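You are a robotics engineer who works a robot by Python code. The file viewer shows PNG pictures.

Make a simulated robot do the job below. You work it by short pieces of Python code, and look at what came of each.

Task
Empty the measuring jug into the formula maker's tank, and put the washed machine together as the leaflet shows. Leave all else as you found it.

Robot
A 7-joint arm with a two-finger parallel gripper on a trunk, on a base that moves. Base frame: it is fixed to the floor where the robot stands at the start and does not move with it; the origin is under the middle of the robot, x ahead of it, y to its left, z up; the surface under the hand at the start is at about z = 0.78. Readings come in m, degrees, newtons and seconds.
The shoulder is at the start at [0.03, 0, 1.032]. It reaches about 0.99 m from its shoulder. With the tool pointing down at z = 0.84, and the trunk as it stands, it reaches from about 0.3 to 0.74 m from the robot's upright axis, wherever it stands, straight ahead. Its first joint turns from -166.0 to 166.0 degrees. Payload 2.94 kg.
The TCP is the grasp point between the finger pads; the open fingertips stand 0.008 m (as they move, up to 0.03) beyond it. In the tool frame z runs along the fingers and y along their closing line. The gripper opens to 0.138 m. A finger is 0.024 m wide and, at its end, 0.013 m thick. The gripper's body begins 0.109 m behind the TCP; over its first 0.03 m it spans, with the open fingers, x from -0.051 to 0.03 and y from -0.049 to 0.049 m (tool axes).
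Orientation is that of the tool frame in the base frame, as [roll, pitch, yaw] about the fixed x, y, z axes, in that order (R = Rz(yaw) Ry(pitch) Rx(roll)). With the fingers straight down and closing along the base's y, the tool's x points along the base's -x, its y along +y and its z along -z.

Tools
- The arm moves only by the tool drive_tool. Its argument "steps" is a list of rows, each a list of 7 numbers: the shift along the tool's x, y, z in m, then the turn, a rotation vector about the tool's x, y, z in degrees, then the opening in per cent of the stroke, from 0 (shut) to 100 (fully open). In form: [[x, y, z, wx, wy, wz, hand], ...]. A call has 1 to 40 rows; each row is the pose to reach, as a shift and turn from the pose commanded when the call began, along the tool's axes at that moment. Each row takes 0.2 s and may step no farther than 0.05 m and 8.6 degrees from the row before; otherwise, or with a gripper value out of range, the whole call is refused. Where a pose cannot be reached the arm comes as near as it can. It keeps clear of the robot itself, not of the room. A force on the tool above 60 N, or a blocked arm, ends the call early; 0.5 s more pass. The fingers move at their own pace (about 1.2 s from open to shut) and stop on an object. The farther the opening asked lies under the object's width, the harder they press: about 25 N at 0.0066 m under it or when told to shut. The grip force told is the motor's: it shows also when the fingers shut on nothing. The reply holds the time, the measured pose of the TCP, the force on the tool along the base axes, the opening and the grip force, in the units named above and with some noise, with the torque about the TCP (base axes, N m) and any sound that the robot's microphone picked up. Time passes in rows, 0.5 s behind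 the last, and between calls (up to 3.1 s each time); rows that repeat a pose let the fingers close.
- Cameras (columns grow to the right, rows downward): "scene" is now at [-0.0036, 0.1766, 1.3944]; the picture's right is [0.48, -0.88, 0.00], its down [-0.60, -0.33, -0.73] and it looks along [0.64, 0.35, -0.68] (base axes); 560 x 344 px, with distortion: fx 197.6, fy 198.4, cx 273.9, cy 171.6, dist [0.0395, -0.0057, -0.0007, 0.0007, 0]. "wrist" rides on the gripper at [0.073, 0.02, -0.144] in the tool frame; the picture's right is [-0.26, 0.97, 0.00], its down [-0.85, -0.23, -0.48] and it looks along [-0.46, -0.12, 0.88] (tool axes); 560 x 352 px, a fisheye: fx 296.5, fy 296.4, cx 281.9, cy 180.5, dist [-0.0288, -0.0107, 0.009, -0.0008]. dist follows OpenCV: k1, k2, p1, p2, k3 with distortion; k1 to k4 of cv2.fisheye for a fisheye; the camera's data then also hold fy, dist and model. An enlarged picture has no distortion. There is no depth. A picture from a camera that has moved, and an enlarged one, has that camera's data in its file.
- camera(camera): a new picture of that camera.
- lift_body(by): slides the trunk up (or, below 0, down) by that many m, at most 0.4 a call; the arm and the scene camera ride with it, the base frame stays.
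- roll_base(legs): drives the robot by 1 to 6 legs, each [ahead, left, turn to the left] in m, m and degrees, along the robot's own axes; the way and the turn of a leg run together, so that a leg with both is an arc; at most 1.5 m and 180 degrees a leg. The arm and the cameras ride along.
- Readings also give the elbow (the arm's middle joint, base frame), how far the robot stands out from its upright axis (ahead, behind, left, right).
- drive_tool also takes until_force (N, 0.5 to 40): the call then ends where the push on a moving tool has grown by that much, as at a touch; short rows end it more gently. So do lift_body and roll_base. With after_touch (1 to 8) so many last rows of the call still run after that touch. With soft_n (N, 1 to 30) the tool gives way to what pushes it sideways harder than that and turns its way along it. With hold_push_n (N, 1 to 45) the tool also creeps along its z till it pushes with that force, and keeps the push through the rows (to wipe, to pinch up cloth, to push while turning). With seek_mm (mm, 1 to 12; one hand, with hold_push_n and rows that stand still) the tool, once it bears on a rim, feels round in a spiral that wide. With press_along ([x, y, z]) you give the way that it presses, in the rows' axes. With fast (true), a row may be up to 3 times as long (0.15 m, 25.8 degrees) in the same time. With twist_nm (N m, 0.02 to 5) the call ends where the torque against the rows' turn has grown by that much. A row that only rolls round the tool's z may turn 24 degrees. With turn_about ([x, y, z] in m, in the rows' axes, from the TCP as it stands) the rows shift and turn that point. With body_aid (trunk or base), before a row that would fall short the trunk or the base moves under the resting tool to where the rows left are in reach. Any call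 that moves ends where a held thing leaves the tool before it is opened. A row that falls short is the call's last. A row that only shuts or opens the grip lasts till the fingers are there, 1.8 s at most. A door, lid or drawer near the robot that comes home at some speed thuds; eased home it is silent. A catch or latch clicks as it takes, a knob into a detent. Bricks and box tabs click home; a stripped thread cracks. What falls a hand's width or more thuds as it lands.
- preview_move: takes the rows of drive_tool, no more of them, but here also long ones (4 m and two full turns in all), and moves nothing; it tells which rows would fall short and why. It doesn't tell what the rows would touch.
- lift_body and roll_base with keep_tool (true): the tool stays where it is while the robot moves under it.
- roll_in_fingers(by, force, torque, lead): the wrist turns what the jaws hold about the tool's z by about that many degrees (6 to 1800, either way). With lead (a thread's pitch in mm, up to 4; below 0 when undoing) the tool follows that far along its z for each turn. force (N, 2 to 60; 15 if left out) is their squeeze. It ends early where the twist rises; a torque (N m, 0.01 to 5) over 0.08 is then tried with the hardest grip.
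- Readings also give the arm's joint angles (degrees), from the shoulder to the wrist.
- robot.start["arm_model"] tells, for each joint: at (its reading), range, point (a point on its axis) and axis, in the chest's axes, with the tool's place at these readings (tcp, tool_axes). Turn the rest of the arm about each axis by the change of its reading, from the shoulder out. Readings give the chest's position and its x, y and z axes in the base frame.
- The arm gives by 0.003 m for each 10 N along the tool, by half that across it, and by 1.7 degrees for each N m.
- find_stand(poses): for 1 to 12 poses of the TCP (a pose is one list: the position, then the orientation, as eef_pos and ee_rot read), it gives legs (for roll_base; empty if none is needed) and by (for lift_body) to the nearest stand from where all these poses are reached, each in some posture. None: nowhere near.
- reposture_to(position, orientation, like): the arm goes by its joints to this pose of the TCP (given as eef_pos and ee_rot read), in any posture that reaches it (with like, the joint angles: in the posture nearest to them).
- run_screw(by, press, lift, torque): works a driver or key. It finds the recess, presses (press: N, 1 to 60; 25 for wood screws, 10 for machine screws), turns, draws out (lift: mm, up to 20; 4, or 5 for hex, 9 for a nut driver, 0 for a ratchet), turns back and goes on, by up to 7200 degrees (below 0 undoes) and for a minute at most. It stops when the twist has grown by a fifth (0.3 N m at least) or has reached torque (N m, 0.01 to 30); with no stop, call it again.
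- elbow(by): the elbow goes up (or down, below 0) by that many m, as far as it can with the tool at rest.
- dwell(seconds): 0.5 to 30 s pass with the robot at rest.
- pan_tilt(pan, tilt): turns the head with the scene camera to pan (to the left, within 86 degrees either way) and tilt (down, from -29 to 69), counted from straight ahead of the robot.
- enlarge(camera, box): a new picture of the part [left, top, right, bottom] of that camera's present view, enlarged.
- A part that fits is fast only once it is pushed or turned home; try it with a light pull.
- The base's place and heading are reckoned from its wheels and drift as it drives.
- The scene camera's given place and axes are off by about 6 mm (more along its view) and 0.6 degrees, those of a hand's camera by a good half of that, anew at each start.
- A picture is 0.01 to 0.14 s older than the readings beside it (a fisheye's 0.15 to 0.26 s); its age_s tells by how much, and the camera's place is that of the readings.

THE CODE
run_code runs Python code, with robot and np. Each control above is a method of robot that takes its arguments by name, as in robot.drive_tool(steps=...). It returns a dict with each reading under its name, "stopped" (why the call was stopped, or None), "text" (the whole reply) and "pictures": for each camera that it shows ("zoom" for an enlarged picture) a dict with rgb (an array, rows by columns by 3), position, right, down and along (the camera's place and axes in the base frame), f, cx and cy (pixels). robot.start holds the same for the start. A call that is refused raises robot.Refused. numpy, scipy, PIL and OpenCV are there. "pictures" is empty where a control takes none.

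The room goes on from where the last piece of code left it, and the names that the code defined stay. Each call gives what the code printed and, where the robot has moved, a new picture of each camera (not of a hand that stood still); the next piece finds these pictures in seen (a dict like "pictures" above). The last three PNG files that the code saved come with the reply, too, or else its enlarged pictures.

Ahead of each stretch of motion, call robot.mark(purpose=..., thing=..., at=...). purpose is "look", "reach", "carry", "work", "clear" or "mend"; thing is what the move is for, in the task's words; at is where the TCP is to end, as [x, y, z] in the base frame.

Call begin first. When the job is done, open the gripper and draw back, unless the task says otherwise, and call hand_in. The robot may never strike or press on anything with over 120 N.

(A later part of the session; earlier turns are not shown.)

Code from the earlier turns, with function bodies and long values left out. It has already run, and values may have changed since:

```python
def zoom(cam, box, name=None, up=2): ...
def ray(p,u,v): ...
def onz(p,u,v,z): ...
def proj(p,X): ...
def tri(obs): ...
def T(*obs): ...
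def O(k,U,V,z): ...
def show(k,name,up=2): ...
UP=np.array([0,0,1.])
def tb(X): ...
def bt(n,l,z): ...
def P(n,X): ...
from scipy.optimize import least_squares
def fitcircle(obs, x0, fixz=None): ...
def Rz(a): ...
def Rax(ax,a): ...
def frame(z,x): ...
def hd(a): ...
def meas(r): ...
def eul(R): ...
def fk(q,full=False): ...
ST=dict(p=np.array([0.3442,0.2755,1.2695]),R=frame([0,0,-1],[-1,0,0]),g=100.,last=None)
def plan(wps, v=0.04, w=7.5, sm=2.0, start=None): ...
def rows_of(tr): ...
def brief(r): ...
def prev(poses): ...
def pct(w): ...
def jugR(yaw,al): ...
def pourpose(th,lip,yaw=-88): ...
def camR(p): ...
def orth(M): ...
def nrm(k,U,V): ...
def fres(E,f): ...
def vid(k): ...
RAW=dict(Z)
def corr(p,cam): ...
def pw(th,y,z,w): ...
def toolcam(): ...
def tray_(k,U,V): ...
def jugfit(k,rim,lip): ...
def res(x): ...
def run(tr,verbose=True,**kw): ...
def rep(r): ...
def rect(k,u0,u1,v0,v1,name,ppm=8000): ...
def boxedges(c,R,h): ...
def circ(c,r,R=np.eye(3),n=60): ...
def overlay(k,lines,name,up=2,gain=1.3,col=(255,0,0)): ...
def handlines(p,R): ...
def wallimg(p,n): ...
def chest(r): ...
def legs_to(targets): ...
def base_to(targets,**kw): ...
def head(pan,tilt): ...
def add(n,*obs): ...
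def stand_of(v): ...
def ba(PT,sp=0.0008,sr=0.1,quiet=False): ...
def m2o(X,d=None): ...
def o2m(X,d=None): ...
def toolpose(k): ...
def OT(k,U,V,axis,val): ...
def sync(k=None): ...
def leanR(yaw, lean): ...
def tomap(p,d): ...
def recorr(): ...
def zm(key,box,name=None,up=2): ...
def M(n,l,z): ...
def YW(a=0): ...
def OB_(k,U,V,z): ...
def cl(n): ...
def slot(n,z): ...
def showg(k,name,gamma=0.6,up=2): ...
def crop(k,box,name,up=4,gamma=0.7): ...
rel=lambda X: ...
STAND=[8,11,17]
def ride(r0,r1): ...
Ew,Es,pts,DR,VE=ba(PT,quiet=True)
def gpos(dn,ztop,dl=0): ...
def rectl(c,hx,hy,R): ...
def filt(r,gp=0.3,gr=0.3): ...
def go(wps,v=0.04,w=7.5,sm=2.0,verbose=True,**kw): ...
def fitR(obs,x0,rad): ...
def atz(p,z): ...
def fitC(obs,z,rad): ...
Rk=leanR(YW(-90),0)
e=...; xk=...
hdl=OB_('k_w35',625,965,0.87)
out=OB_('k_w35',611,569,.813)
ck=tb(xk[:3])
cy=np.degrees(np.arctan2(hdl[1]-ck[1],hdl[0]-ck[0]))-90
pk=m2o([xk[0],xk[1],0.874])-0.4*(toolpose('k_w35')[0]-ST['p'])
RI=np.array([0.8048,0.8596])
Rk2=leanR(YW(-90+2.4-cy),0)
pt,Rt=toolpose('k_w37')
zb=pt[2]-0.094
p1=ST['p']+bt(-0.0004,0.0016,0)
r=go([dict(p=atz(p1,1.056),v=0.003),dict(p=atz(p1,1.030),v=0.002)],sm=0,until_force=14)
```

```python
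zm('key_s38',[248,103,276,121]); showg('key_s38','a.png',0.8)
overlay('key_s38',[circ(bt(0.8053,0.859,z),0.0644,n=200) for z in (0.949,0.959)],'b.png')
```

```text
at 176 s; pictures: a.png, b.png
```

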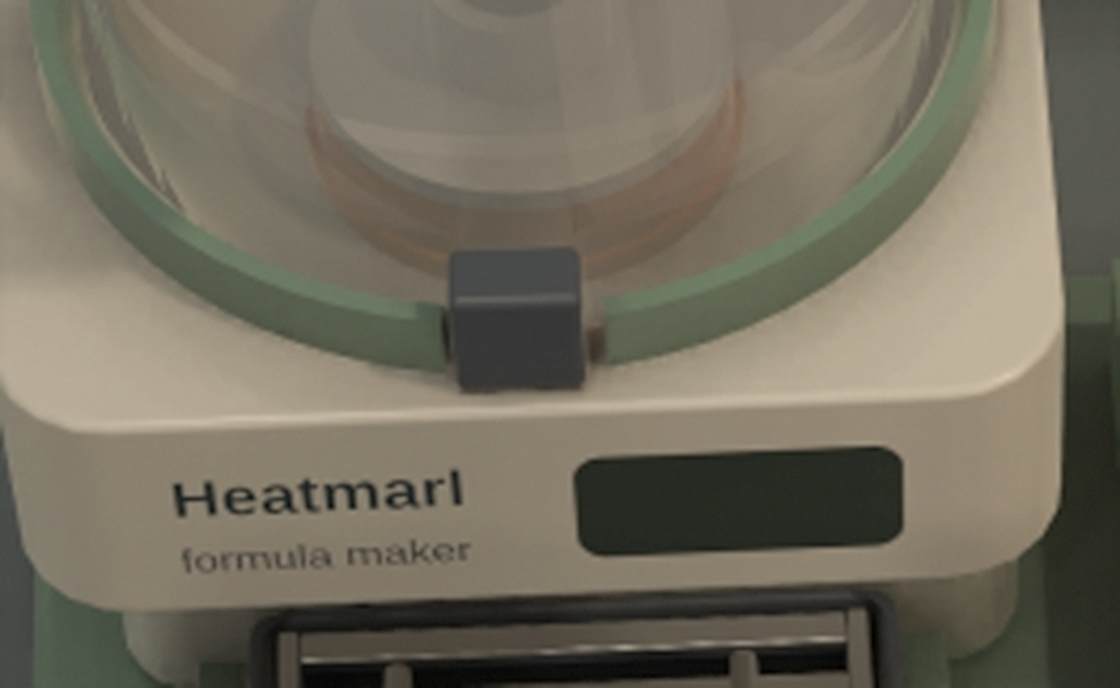

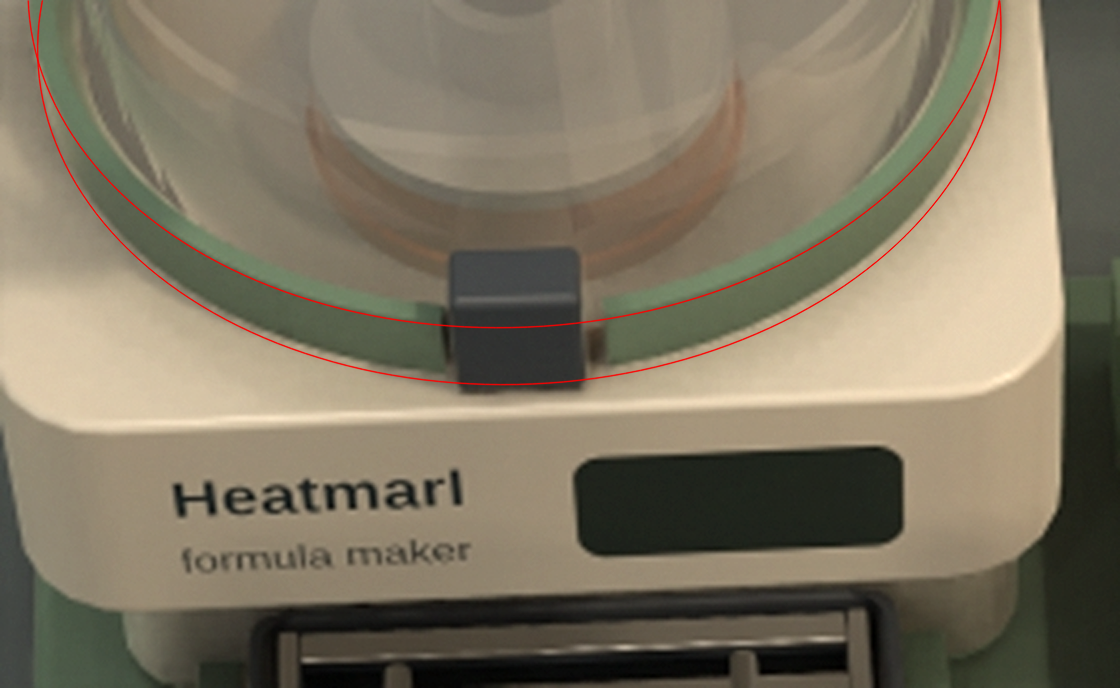

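```python
def ang(a,b): return np.degrees(np.arctan2(a[1]-b[1],a[0]-b[0]))
a1=ang(OB_('a_w8',114,340,.791),OB_('a_w8',349,379,.791)); a2=ang(OB_('a_w8',235,216,.791),OB_('a_w8',229,488,.791)); print('spokes',a1,a2)
wy=(a1+a2+90)/2; ty=((wy+45+90)%90)-90; ty=ty-90 if ty>-25 else ty; print(wy,ty)
Rw=leanR(YW(ty),0); p0=ST['p'].copy()
robot.mark(purpose="clear", thing="powder container", at=(p0+UP*0.07).tolist())
r=run([(p0,ST['R'],100.)]+plan([dict(p=p0+UP*0.06,v=0.015),dict(p=M(0.79,0.76,1.125),g=90),dict(p=M(0.77,0.60,1.11),R=Rw,g=pct(0.042))],start=(p0,ST['R'],100.)))
zm('k_s39',[230,66,300,124],'c.png')
robot.mark(purpose="reach", thing="measuring wheel", at=M(0.8905,-0.086,0.823).tolist())
r=base_to([(M(0.20,0.0,0),13.5)])
STAND.append(40); DR=np.vstack([DR,DR[-1]])
zm('wh_w40',[100,0,460,300],'a.png')
```

```text
spokes 16.08489855828864 -73.7724391479885
16.156229705150068 -28.843770294849946
clock: 180.2 | eef_pos: [0.6083, 0.7685, 1.1087] | ee_rot: [-179.9, 0.0, -15.4] | contact_force: [0.2, -0.1, 0.0] | wrist_torque: [0.01, 0.0, 0.0] | opening: 0.042 | finger_force: 0.1 | joint angles: [20.8, 40.8, 24.3, 74.4, -16.8, 68.3, -147.5] | trunk travel left (down, up): [-0.448, 0.006] | robot x, y, heading: [-0.0024, 0.6943, 12.6] | stands out: [0.691, 0.283, 0.283, 0.283] | chest position: [-0.0043, 0.6966, 1.2279]
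   cmd [0.6095 0.7688 1.11  ] err [-0.0012 -0.0003 -0.0013] [ 0.1  -0.03  0.11]
legs [[ 0.047 -0.671  0.82 ]]
clock: 186.5 | eef_pos: [0.8028, 0.13, 1.1093] | ee_rot: [179.9, 0.0, -14.8] | contact_force: [-0.3, 0.1, -0.1] | wrist_torque: [-0.01, -0.03, -0.01] | opening: 0.042 | finger_force: 0.1 | joint angles: [20.8, 40.8, 24.3, 74.3, -16.8, 68.3, -147.4] | trunk travel left (down, up): [-0.448, 0.006] | robot x, y, heading: [0.1914, 0.0509, 13.4] | stands out: [0.691, 0.283, 0.283, 0.283] | chest position: [0.191, 0.0489, 1.2287]
   cmd [0.804  0.1303 1.1106] err [-0.0012 -0.0003 -0.0013] [-0.1   0.03  0.07]
   stand [0.1971 0.003  1.2287] 13.32614513245533
at 186 s; pictures: scene, wrist, c.png, a.png
```

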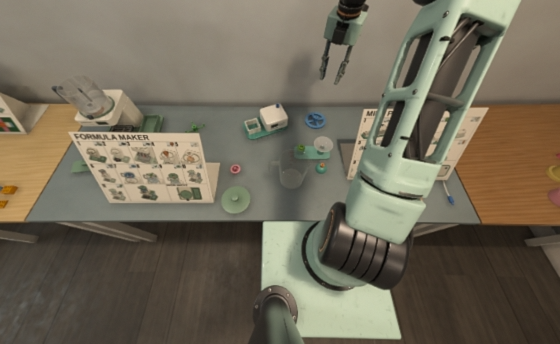

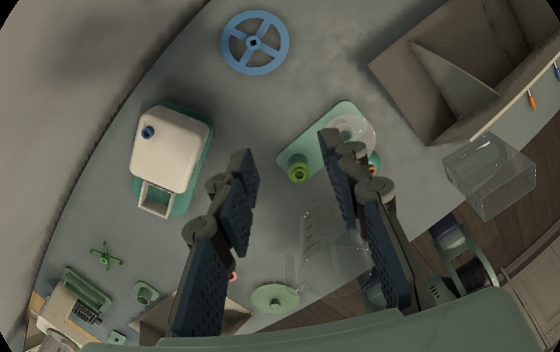

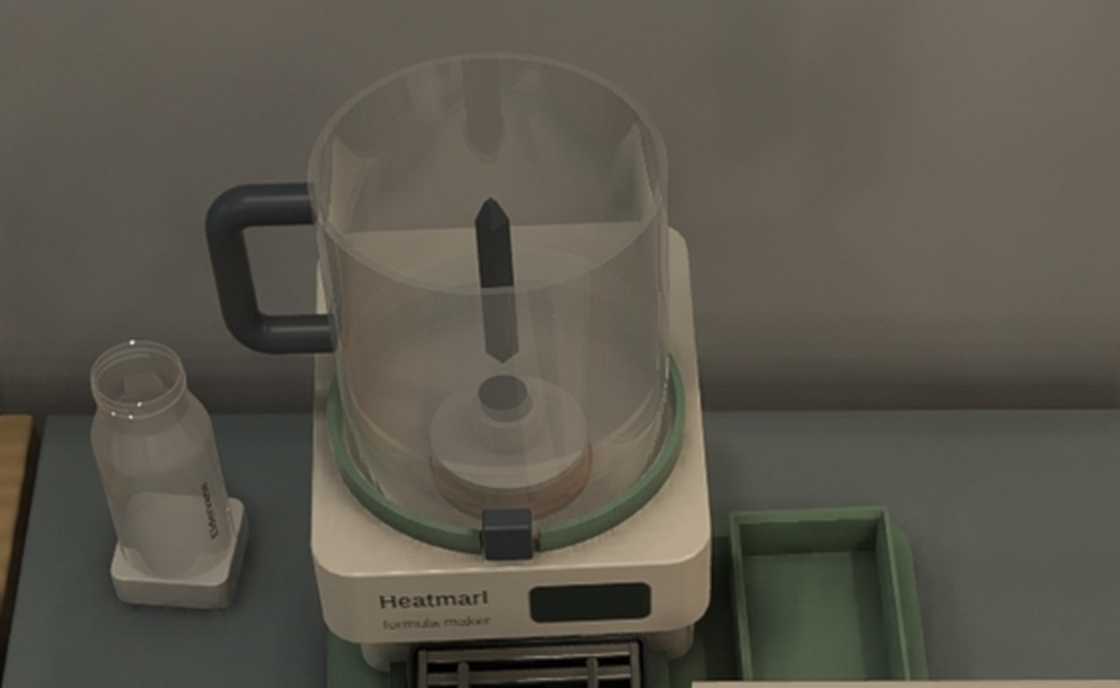

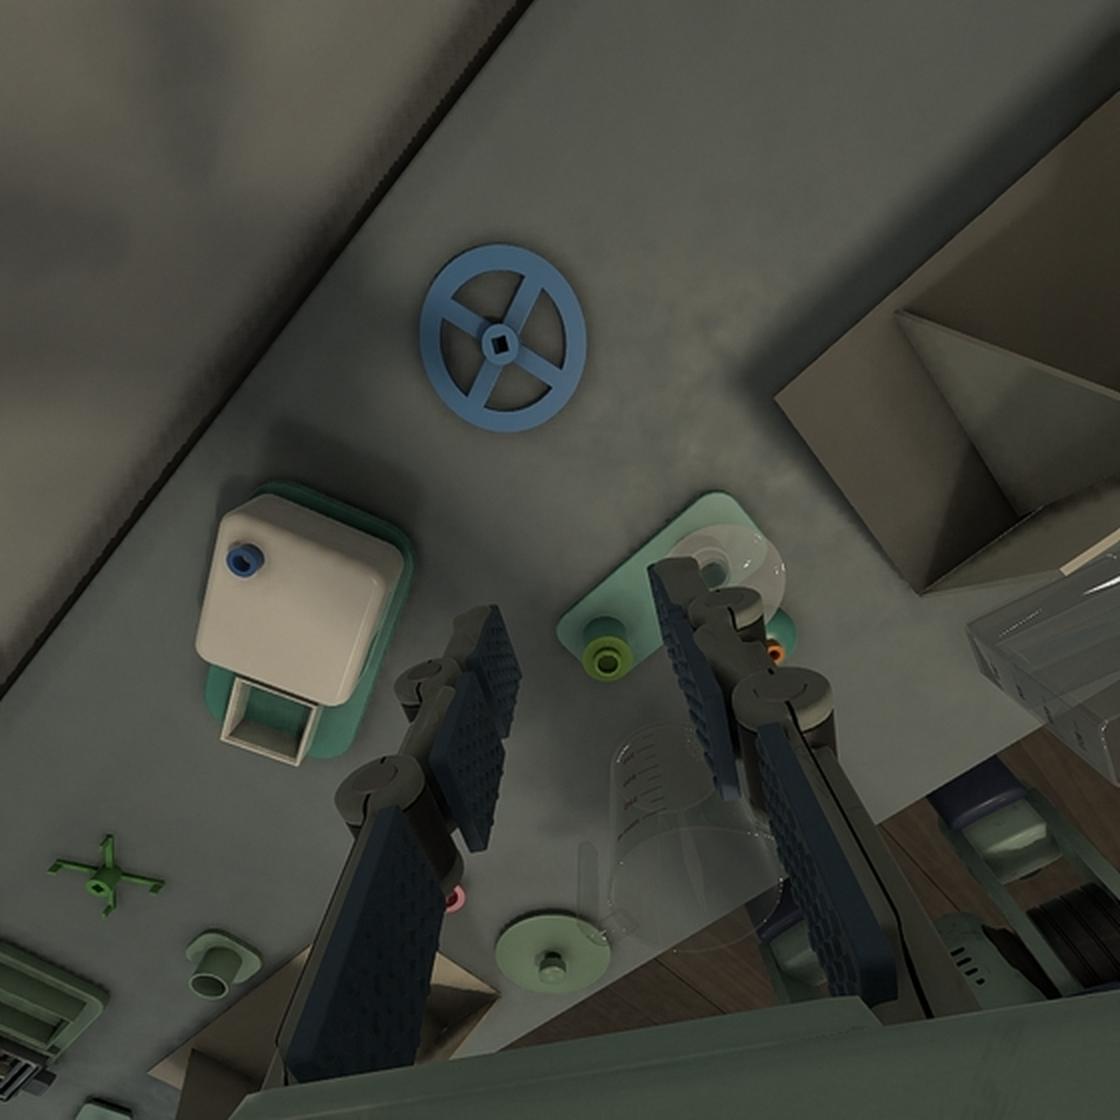

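```python
def localize(obs):
    def res(d):
        out=[]
        for n,k,U,V in obs:
            X=m2o(pts[n] if isinstance(n,str) else n,d); o,dd=ray(corr(RAW[k],vid(k)),U/2,V/2); e=(X-o)-dd*((X-o)@dd); out+=list(e)
        return out
    s=least_squares(res,DR[-1]); DR[-1]=s.x; print('drift',s.x*[1,1,57.3],np.linalg.norm(s.fun.reshape(-1,3),axis=1)); recorr()
localize([('hub','wh_w40',500,344),('green','wh_w40',607,662),('nub','wh_w40',775,655),('l2foot','wh_w40',773,399),('stir','wh_w40',99,887)])
HB=tb(pts['hub'])
wps=[dict(p=M(HB[0]-0.005,HB[1],0.93),R=Rw),dict(p=M(HB[0],HB[1],0.868),v=0.02)]
pr=prev([(k['p'],Rw) for k in wps]+[(M(HB[0],HB[1],0.822),Rw)])
if 'every row' in pr['text']:
    r=go(wps)
    zm('wh_w41',[200,45,375,210],'a.png')
```

```text
drift [-0.0031  0.0119 -0.119 ] [0.0004 0.0007 0.0007 0.0016 0.0027]
every row is in reach
clock: 188.7 | eef_pos: [0.8813, 0.1329, 0.8666] | ee_rot: [-179.9, -0.1, -15.4] | contact_force: [0.6, -0.4, 0.2] | wrist_torque: [-0.01, -0.01, -0.02] | opening: 0.042 | finger_force: 0.0 | joint angles: [15.0, 74.1, 19.7, 50.6, -22.4, 58.2, -148.4] | trunk travel left (down, up): [-0.448, 0.006] | robot x, y, heading: [0.1914, 0.051, 13.4] | stands out: [0.768, 0.283, 0.283, 0.283] | chest position: [0.1907, 0.0497, 1.2282]
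   cmd [0.8823 0.1354 0.868 ] err [-0.001  -0.0025 -0.0014] [ 0.07 -0.12  0.11]
at 189 s; pictures: scene, wrist, a.png
```

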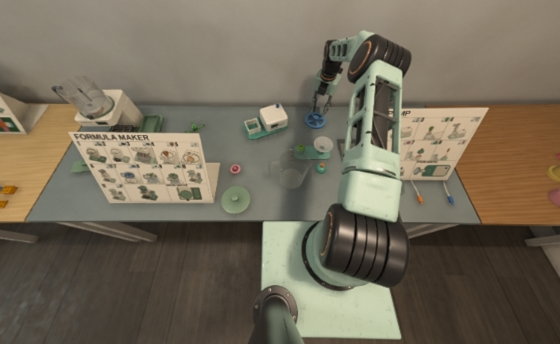

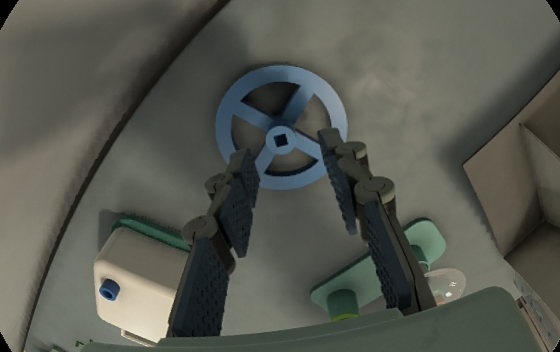

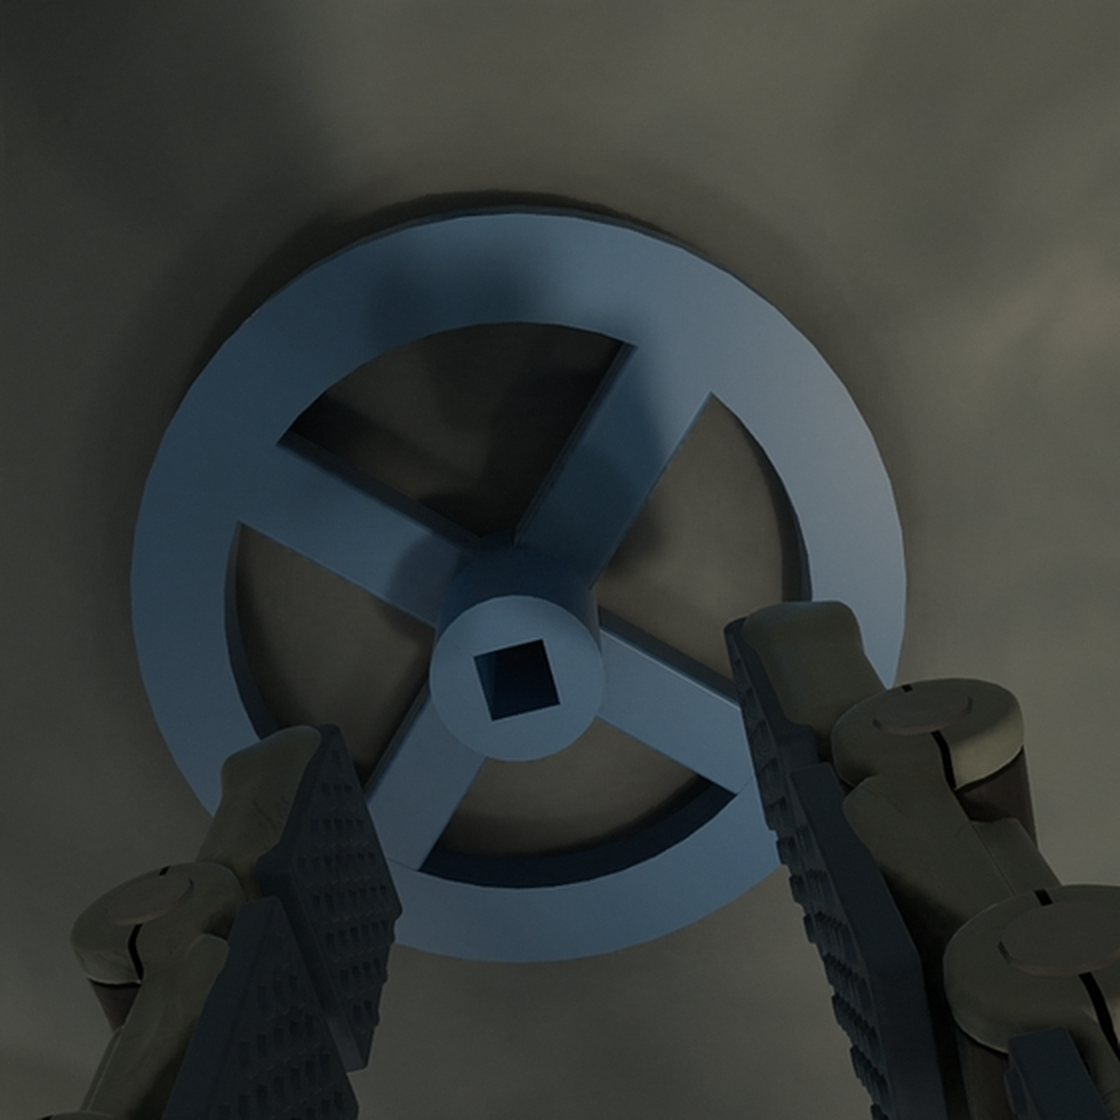

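```python
hb=O('wh_w41',517,680,0.8103); print(tb(hb))
x2,e=fitcircle([('wh_w41',[(131,580),(520,213),(907,580),(525,962),(245,320),(790,318)])],[.886,.124,.79,.05],0.790); print(tb(x2[:3]),x2[3],e)
sq=[OB_('wh_w41',U,V,.8103) for U,V in [(473,657),(541,639),(560,704),(492,721)]]; print('side',np.linalg.norm(sq[0]-sq[1]),ang(sq[0],sq[2]),ang(sq[1],sq[3]))
pw_=m2o([(hb[0]+x2[0])/2,(hb[1]+x2[1])/2,0.8245])-0.4*(toolpose('wh_w41')[0]-ST['p'])
r=run(plan([dict(p=pw_,R=Rw,v=0.012)],sm=1.5)+[(pw_,Rw,pct(0.013))])
zm('wh_w42',[190,45,385,230],'a.png',1)
if 0.019<r['opening']<0.026:
    robot.mark(purpose="carry", thing="measuring wheel", at=M(RI[0],RI[1],1.026).tolist())
    c,h=chest(r); Rw2=leanR(YW(1.8-45),0)
    r=go([dict(p=pw_+UP*0.05,v=0.018),dict(p=M(0.87,-0.04,1.0)),dict(p=np.r_[(c+hd(h)*0.60+hd(h+90)*0.15)[:2],1.13],R=Rw2)])
    if not r['stopped']:
        r=base_to([(M(0.17,0.68,0),13.5)])
        STAND.append(43); DR=np.vstack([DR,DR[-1]])
        zm('wh_w43',[150,0,560,280],'b.png')
        zm('wh_s43',[222,45,312,135],'c.png')
```

```text
[ 0.8917 -0.0862  0.8103]
[ 0.8916 -0.0863  0.79  ] 0.052128187925314144 7e-05
side 0.008715321778275945 16.39462621182314 -73.47025211440568
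clock: 191.3 | eef_pos: [0.8827, 0.1366, 0.8238] | ee_rot: [180.0, -0.1, -15.4] | contact_force: [0.0, 0.0, -0.8] | wrist_torque: [0.03, -0.01, -0.04] | opening: 0.022 | finger_force: 24.7 | joint angles: [13.9, 79.5, 19.3, 46.5, -22.9, 56.7, -148.5] | trunk travel left (down, up): [-0.448, 0.006] | robot x, y, heading: [0.1914, 0.051, 13.4] | stands out: [0.769, 0.283, 0.283, 0.283] | chest position: [0.1905, 0.0497, 1.2282]
   cmd [0.8839 0.1368 0.8247] err [-0.0012 -0.0002 -0.0009] [-0.03 -0.1   0.11]
clock: 194.6 | eef_pos: [0.7392, 0.3331, 1.1293] | ee_rot: [-180.0, 0.2, -29.6] | contact_force: [0.2, 0.2, -0.7] | wrist_torque: [0.0, -0.02, 0.02] | opening: 0.022 | finger_force: 24.7 | joint angles: [-1.1, 39.7, 23.0, 72.3, -15.1, 70.9, -112.9] | trunk travel left (down, up): [-0.448, 0.006] | robot x, y, heading: [0.1914, 0.051, 13.4] | stands out: [0.658, 0.283, 0.283, 0.283] | chest position: [0.1906, 0.0497, 1.2282]
   cmd [0.7398 0.334  1.13  ] err [-0.0006 -0.0009 -0.0007] [0.1  0.17 0.22]
legs [[-0.027  0.689  0.174]]
clock: 201.0 | eef_pos: [0.573, 0.9763, 1.1284] | ee_rot: [179.8, 0.0, -31.0] | contact_force: [0.0, -0.8, -0.1] | wrist_torque: [0.01, -0.04, -0.02] | opening: 0.022 | finger_force: 23.9 | joint angles: [-1.4, 39.8, 22.8, 72.3, -15.4, 71.0, -112.6] | trunk travel left (down, up): [-0.448, 0.006] | robot x, y, heading: [0.0192, 0.7038, 11.8] | stands out: [0.657, 0.283, 0.283, 0.283] | chest position: [0.0175, 0.7031, 1.2275]
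   cmd [0.5734 0.9769 1.1289] err [-0.0004 -0.0006 -0.0005] [-0.2   0.06  0.17]
   stand [0.1812 0.6796 1.2275] 11.917873112457052
at 201 s; pictures: scene, wrist, a.png, b.png, c.png
```

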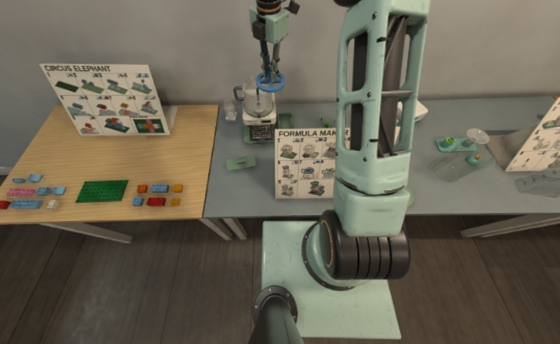

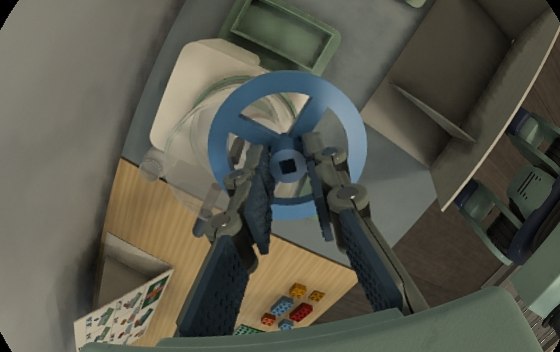

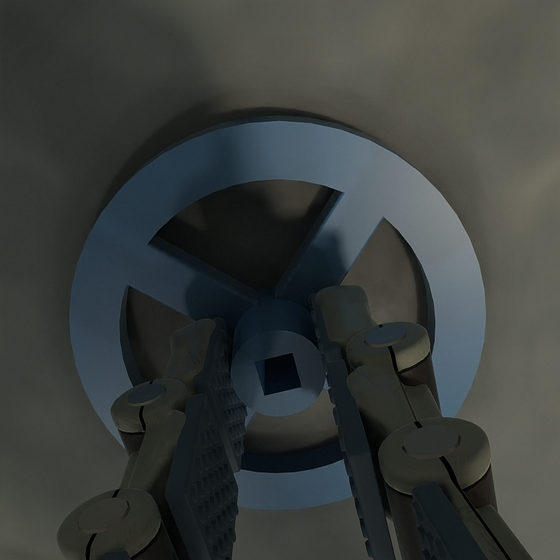

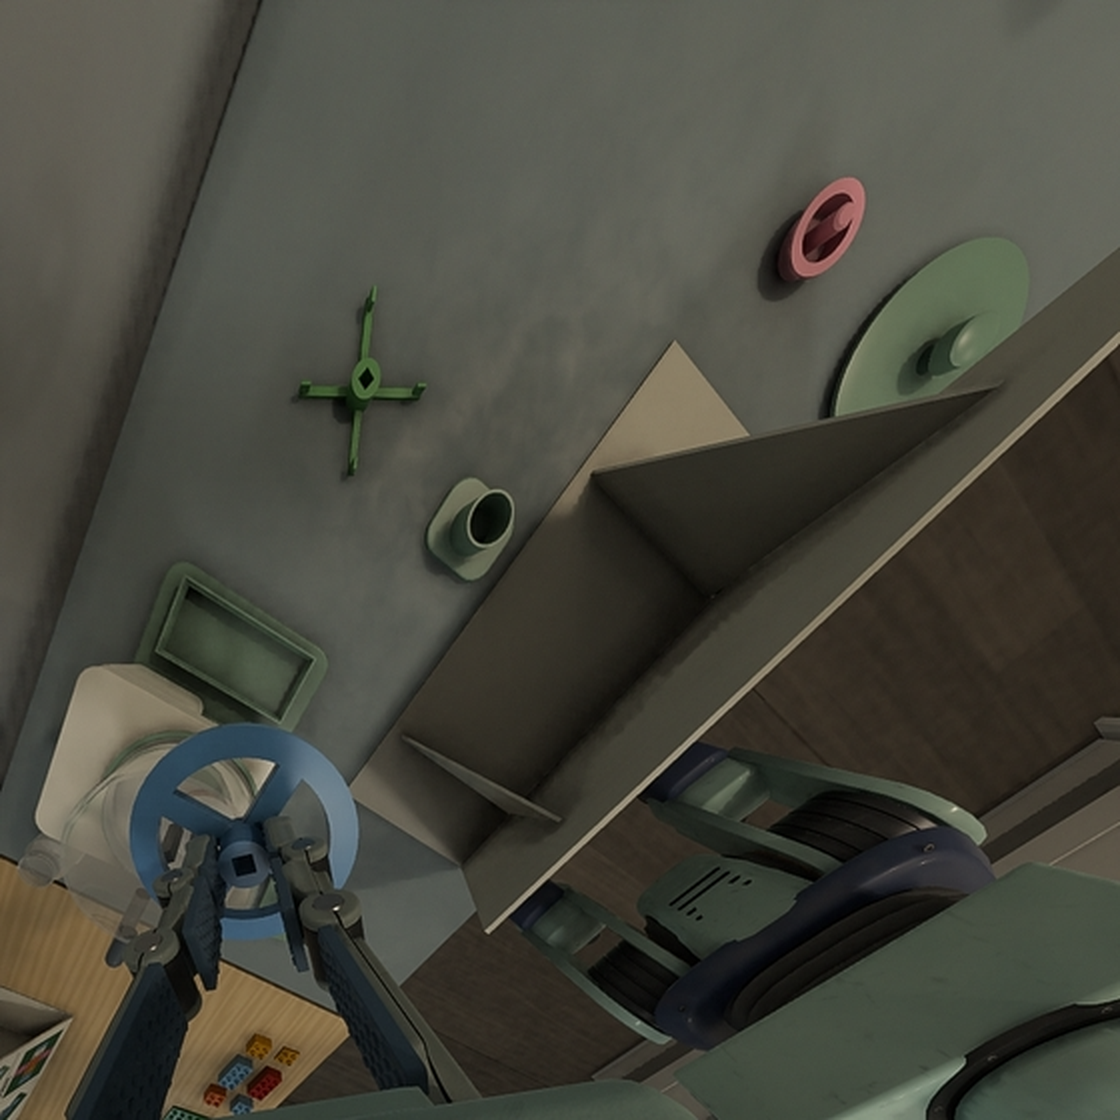

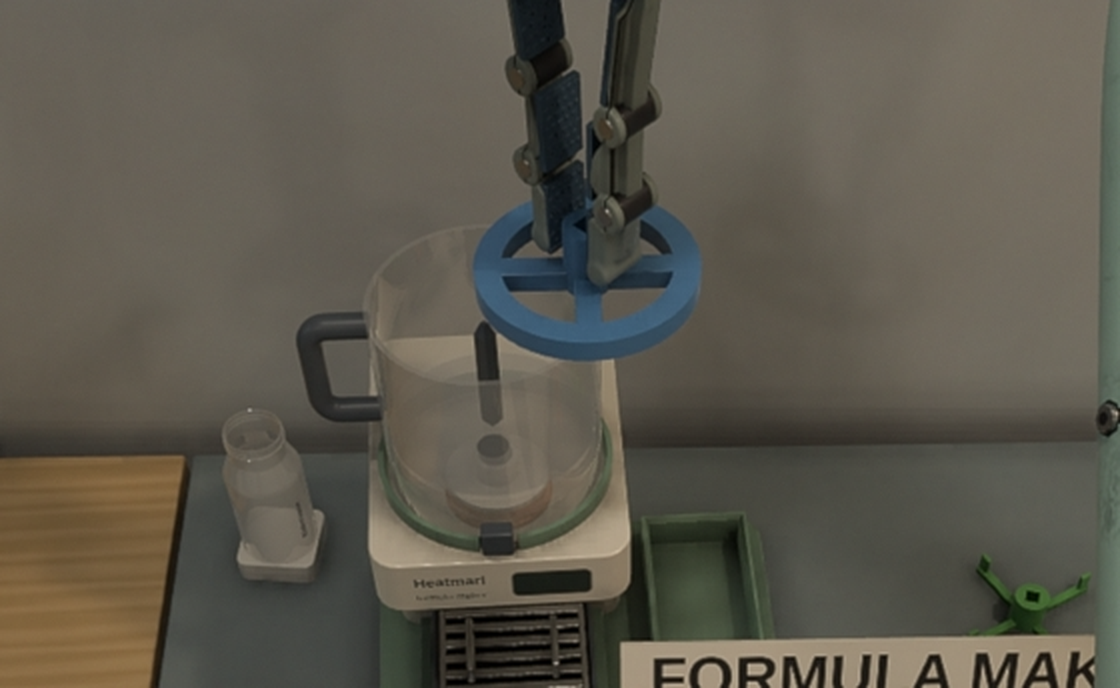

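```python
localize([('stir','wh_w43',367,377),('lfoot','wh_w43',675,341),('lTL','wh_w43',485,932),('sockBR','wh_w43',184,575),('sockFR','wh_w43',316,657),('sockBL','wh_w43',153,651),('stir','wh_s43',1032,596),('sockBR','wh_s43',746,513),('sockBL','wh_s43',641,518),('lTL','wh_s43',621,644),('display','wh_s43',552,581)])
print('shaft yaw',ang(OB_('k_w37',496,862,1.05),OB_('k_w37',577,844,1.05)),ang(OB_('k_w37',500,731,1.0),OB_('k_w37',564,711,1.0)),ang(OB_('k_w37',532,721,1.0),OB_('k_w37',645,691,1.0)))
print('tip',OB_('k_s39',491,200,1.042),OB_('wh_s43',484,323,1.042),'rim',fitC([('k_s39',[(307,175),(668,170),(490,52),(480,293)])],1.0545,.0578))
SY=1.8; Rw2=leanR(YW(SY-45),0)
r=go([dict(p=M(0.8055,0.859,1.122),R=Rw2,v=0.015),dict(p=M(0.8055,0.859,1.107),v=0.008)])
zm('wh_w44',[180,35,395,240]); showg('wh_w44','a.png',0.8)
zm('wh_s44',[228,66,292,118],'b.png')
```

```text
drift [-0.0004  0.0073 -0.2062] [0.0006 0.0007 0.0006 0.0012 0.0004 0.0009 0.0013 0.001  0.0003 0.0005
 0.0013]
shaft yaw 0.8174201253554709 5.144548300477683 2.551010243234945
tip [0.807 0.859 1.042] [0.8074 0.8583 1.042 ] rim (array([0.8062, 0.8592, 1.0545]), 0.00014)
clock: 203.1 | eef_pos: [0.5855, 1.029, 1.1066] | ee_rot: [179.7, -0.1, -30.0] | contact_force: [-1.2, 0.3, 0.0] | wrist_torque: [-0.02, 0.01, 0.0] | opening: 0.022 | finger_force: 24.2 | joint angles: [-7.4, 47.4, 22.4, 62.3, -17.2, 73.5, -110.0] | trunk travel left (down, up): [-0.448, 0.006] | robot x, y, heading: [0.0191, 0.7039, 11.8] | stands out: [0.681, 0.283, 0.283, 0.283] | chest position: [0.0176, 0.7033, 1.2275]
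   cmd [0.5846 1.0307 1.107 ] err [ 0.0009 -0.0017 -0.0004] [-0.31  0.06 -0.09]
at 203 s; pictures: scene, wrist, a.png, b.png
```

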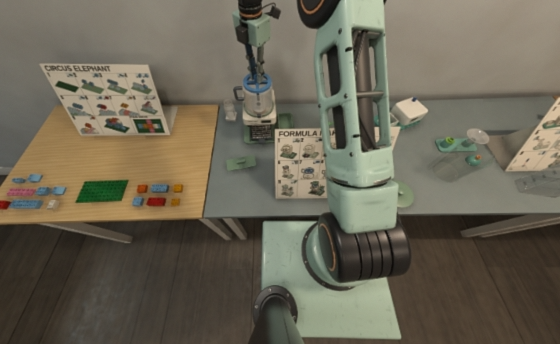

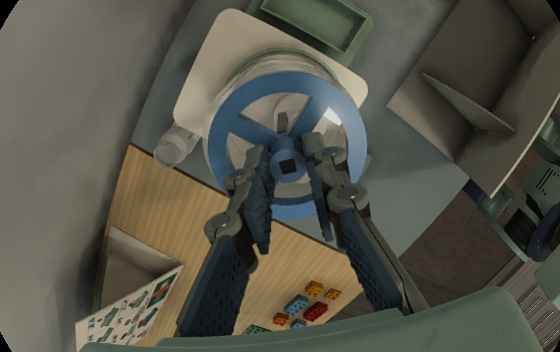

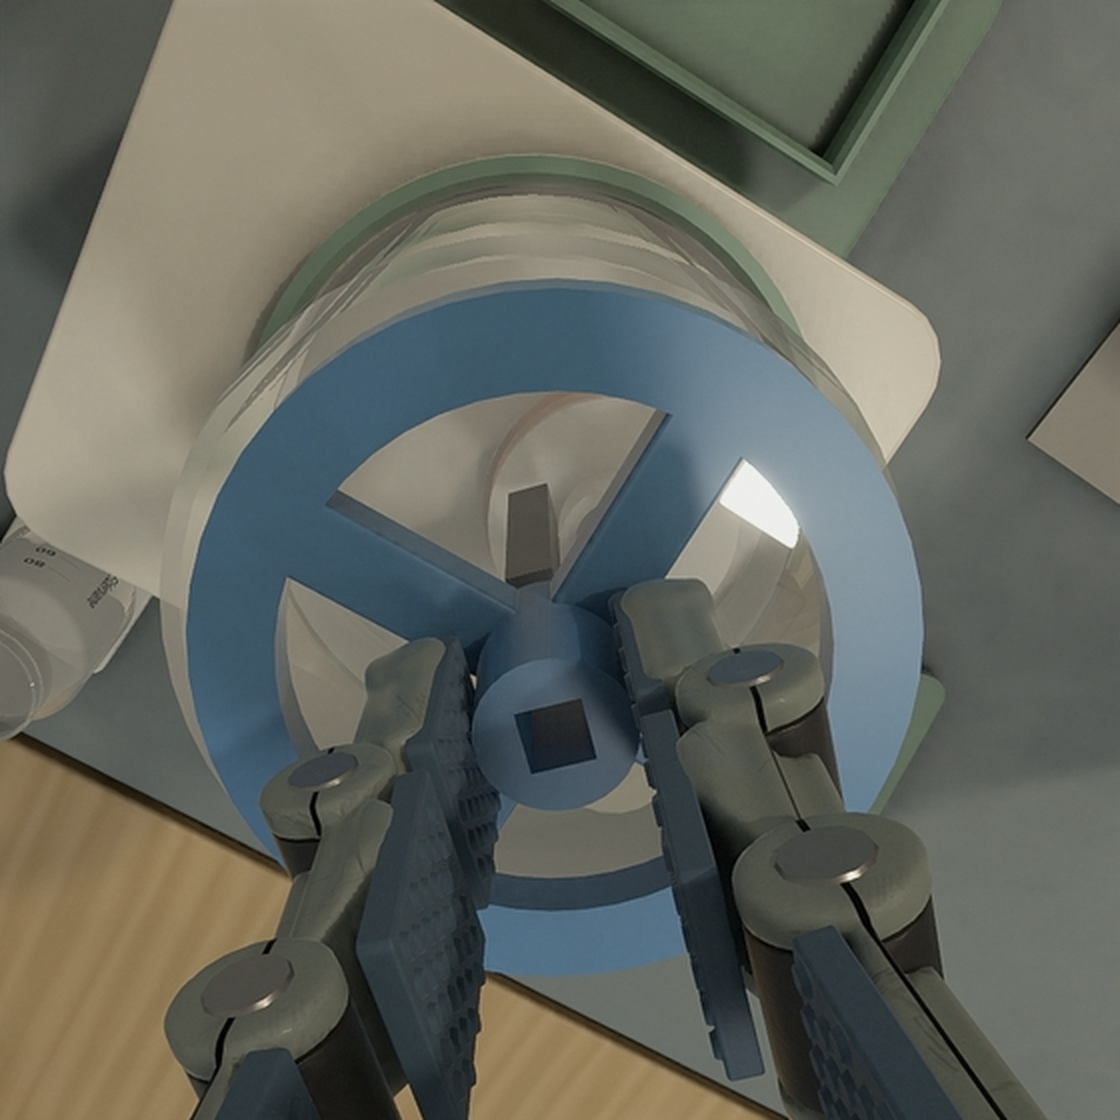

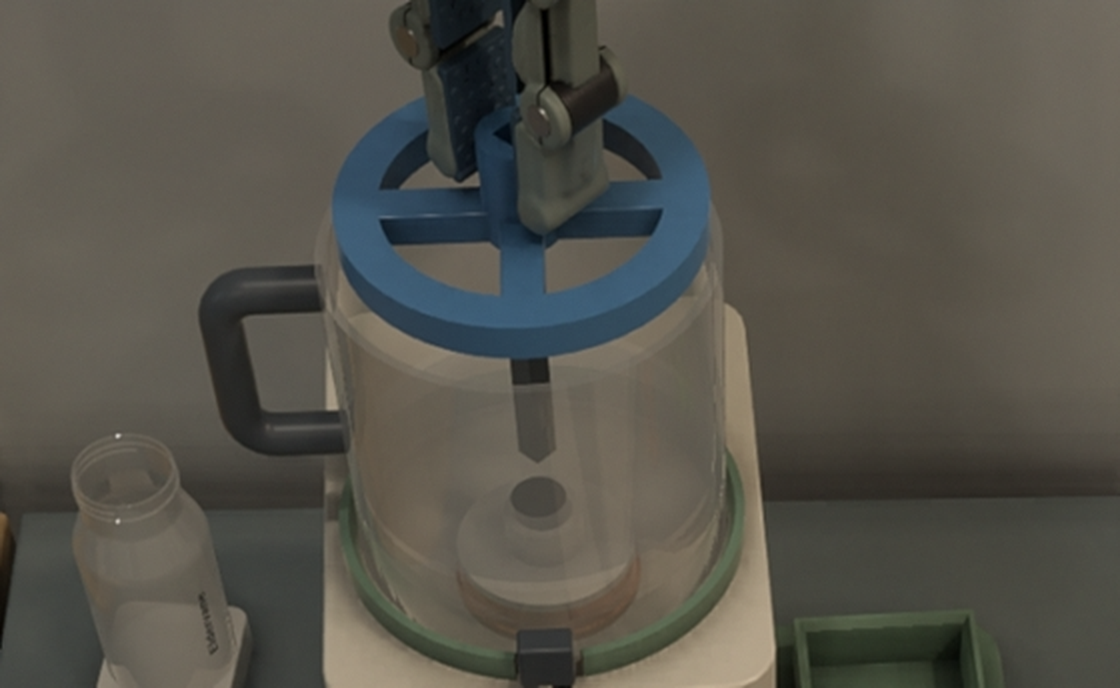

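```python
pt,Rt=toolpose('wh_w44'); zh=pt[2]-0.0135; zw=pt[2]-0.0338
sq=[OB_('wh_w44',U,V,zh) for U,V in [(514,714),(581,698),(596,758),(531,773)]]; print('hub',np.mean(sq,0),ang(sq[0],sq[2]),'tcp',tb(o2m(pt)))
print('wheel w',fitC([('wh_w44',[(186,630),(555,288),(923,625),(560,977),(295,390),(812,385)])],zw,.0521))
a,b=OB_('wh_w44',508,492,.9825),OB_('wh_w44',547,482,.9825); nn=np.array([np.cos(np.radians(-43.2)),np.sin(np.radians(-43.2)),0]); wd=np.linalg.norm(a-b)
print('shaft base',(a+b)/2-nn*wd/2,wd,ang(a,b)-45)
a,b=OB_('wh_w44',505,580,1.034),OB_('wh_w44',553,568,1.034); print('shaft top',(a+b)/2-nn*wd/2,np.linalg.norm(a-b),ang(a,b)-45)
print('ring w',fitC([('wh_w44',[(530,154),(420,176),(330,240),(262,330),(640,177),(730,240),(800,335)])],.959,.0644))
print('wheel s',fitC([('wh_s44',[(331,205),(710,195),(520,329),(380,288),(665,280),(400,108),(650,106)])],zw,.0521))
print('rim s',fitC([('wh_s44',[(314,250),(723,245),(350,335),(520,390),(680,338)])],1.0545,.0578),'shaft',OB_('wh_s44',537,450,.9825))
```

```text
hub [0.8051 0.8576 1.0946] 1.0055174000794302 tcp [0.8049 0.8578 1.1081]
wheel w (array([0.8048, 0.8577, 1.0743]), 0.00019)
shaft base [0.8066 0.8597 0.9825] 0.008180604073254044 0.9905406918672455
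shaft top [0.8058 0.8607 1.034 ] 0.008391799373768357 1.0742811948069928
ring w (array([0.8066, 0.8607, 0.959 ]), 0.00041)
wheel s (array([0.8032, 0.8565, 1.0743]), 0.00025)
rim s (array([0.8076, 0.8585, 1.0545]), 0.00058) shaft [0.8065 0.8588 0.9825]
at 203 s; pictures: none, as the robot has not moved
```

```python
p1=ST['p']+bt(0.0020,0.0017,0)
r=go([dict(p=atz(p1,1.102),v=0.003),dict(p=atz(p1,1.072),v=0.003),dict(p=atz(p1,1.035),v=0.005),dict(p=atz(p1,1.014),v=0.002)],sm=0,until_force=10)
print(tb(o2m(meas(r)[0])))
zm('wh_s45',[228,70,292,122],'b.png')
zm('wh_w45',[180,35,395,240]); showg('wh_w45','a.png',0.8,1)
```

```text
clock: 209.2 | eef_pos: [0.5863, 1.0305, 1.0267] | ee_rot: [179.8, 0.0, -30.0] | contact_force: [-3.2, 0.8, 2.7] | wrist_torque: [0.04, 0.01, 0.0] | opening: 0.022 | finger_force: 24.4 | joint angles: [-7.5, 52.6, 21.3, 66.5, -18.8, 64.3, -108.8] | trunk travel left (down, up): [-0.448, 0.006] | robot x, y, heading: [0.0192, 0.7039, 11.8] | stands out: [0.683, 0.283, 0.283, 0.283] | chest position: [0.0171, 0.7032, 1.2274] | stopped in row 28: the force on the tool changed by as much as was asked; the commanded pose now lies on the row's line, as far along as the tool got
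   cmd [0.5864 1.0324 1.0267] err [-0.0001 -0.0019  0.    ] [-0.1   0.08 -0.07]
[0.8071 0.8584 1.0267]
at 209 s; pictures: scene, wrist, b.png, a.png
```

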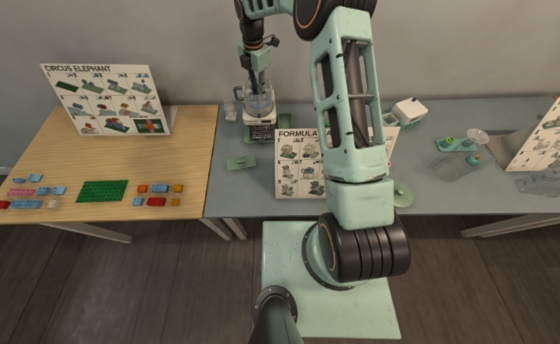

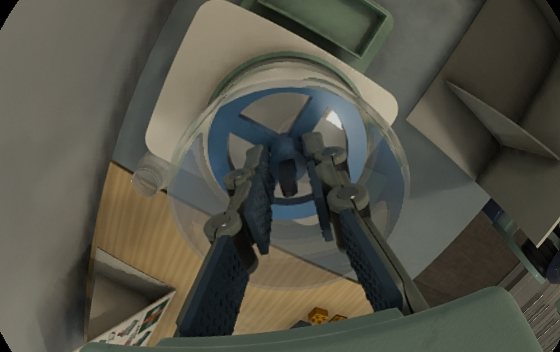

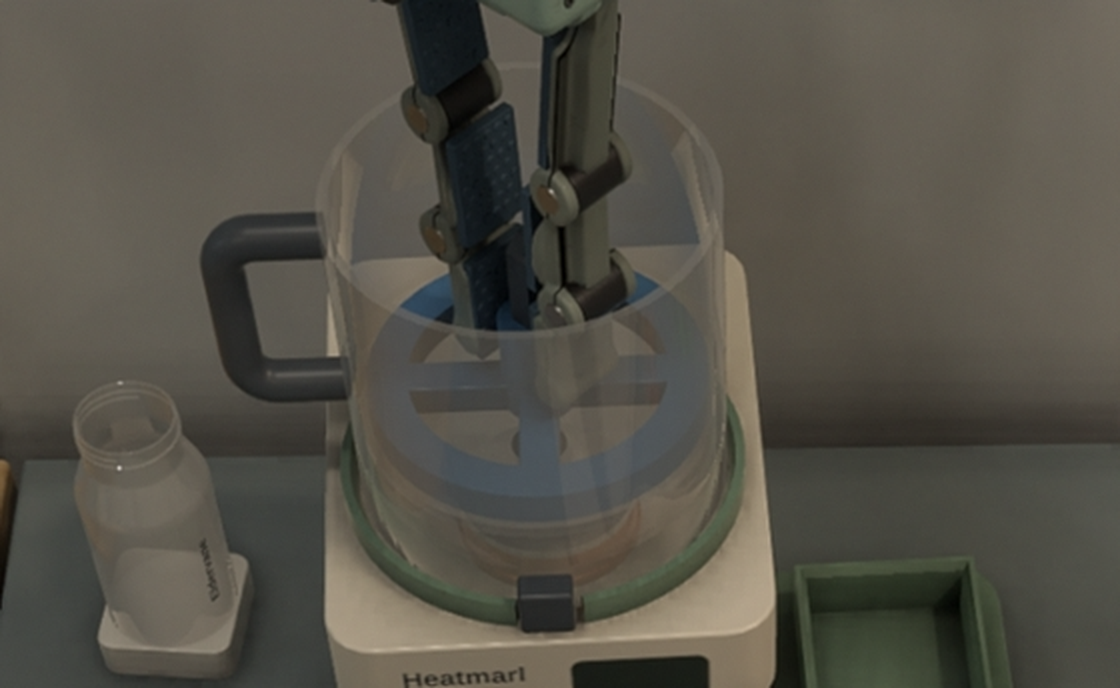

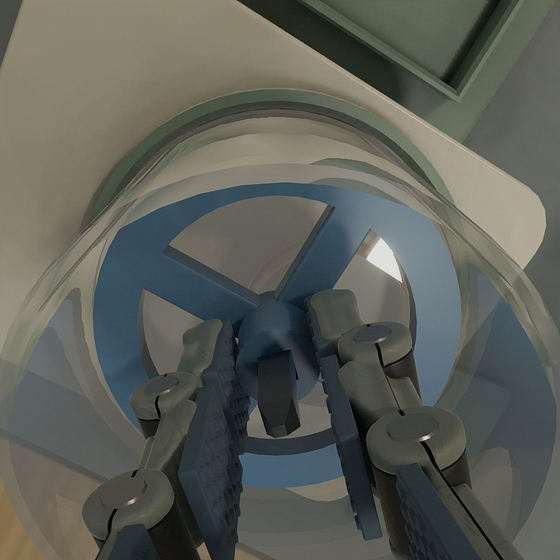

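```python
seat=tb(o2m(meas(r)[0]))
a1=ang(OB_('stir_w25',330,653,.785),OB_('stir_w25',1040,582,.785)); a2=ang(OB_('stir_w25',552,220,.785),OB_('stir_w25',755,960,.785)); print('arms',a1,a2)
sy=(a1+a2+90)/2; ty=((sy+45+90)%90)-90; ty=ty-90 if ty>-25 else ty; print(sy,ty)
Rs=leanR(YW(ty),0); SP=tb(pts['stir']); p0=ST['p'].copy()
wps=[dict(p=p0+UP*0.085,v=0.018),dict(p=M(0.825,0.66,1.10),R=Rs,g=pct(0.04)),dict(p=M(SP[0],SP[1]+0.015,0.96)),dict(p=M(SP[0],SP[1],0.862),v=0.025)]
pr=prev([(k['p'],Rs) for k in wps]+[(M(SP[0],SP[1],0.817),Rs)])
if 'every row' in pr['text']:
    robot.mark(purpose="clear", thing="measuring wheel", at=(p0+UP*0.085).tolist())
    r=run([(p0,ST['R'],pct(0.032))],verbose=False)
    robot.mark(purpose="reach", thing="stirrer", at=M(SP[0],SP[1],0.818).tolist())
    r=go(wps); print(tb(r['elbow']))
    zm('st_w46',[200,55,375,220],'a.png')
    zm('wh_s46',[228,70,292,122],'b.png')
```

```text
arms 29.26213857878645 -60.56511963449246
29.348509472146993 -105.65149052785301
every row is in reach
clock: 215.1 | eef_pos: [0.6903, 0.709, 0.8615] | ee_rot: [-179.8, 0.1, -91.9] | contact_force: [-0.1, -0.2, -0.2] | wrist_torque: [-0.04, -0.04, 0.05] | opening: 0.0408 | finger_force: 0.1 | joint angles: [15.9, 68.9, 7.7, 60.2, -9.2, 51.3, -83.5] | trunk travel left (down, up): [-0.448, 0.006] | robot x, y, heading: [0.0192, 0.7039, 11.8] | stands out: [0.711, 0.283, 0.283, 0.283] | chest position: [0.0176, 0.7032, 1.2275]
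   cmd [0.69   0.7112 0.862 ] err [ 0.0003 -0.0022 -0.0005] [ 0.09 -0.2   0.46]
[0.5439 0.5793 1.3265]
at 215 s; pictures: scene, wrist, a.png, b.png
```

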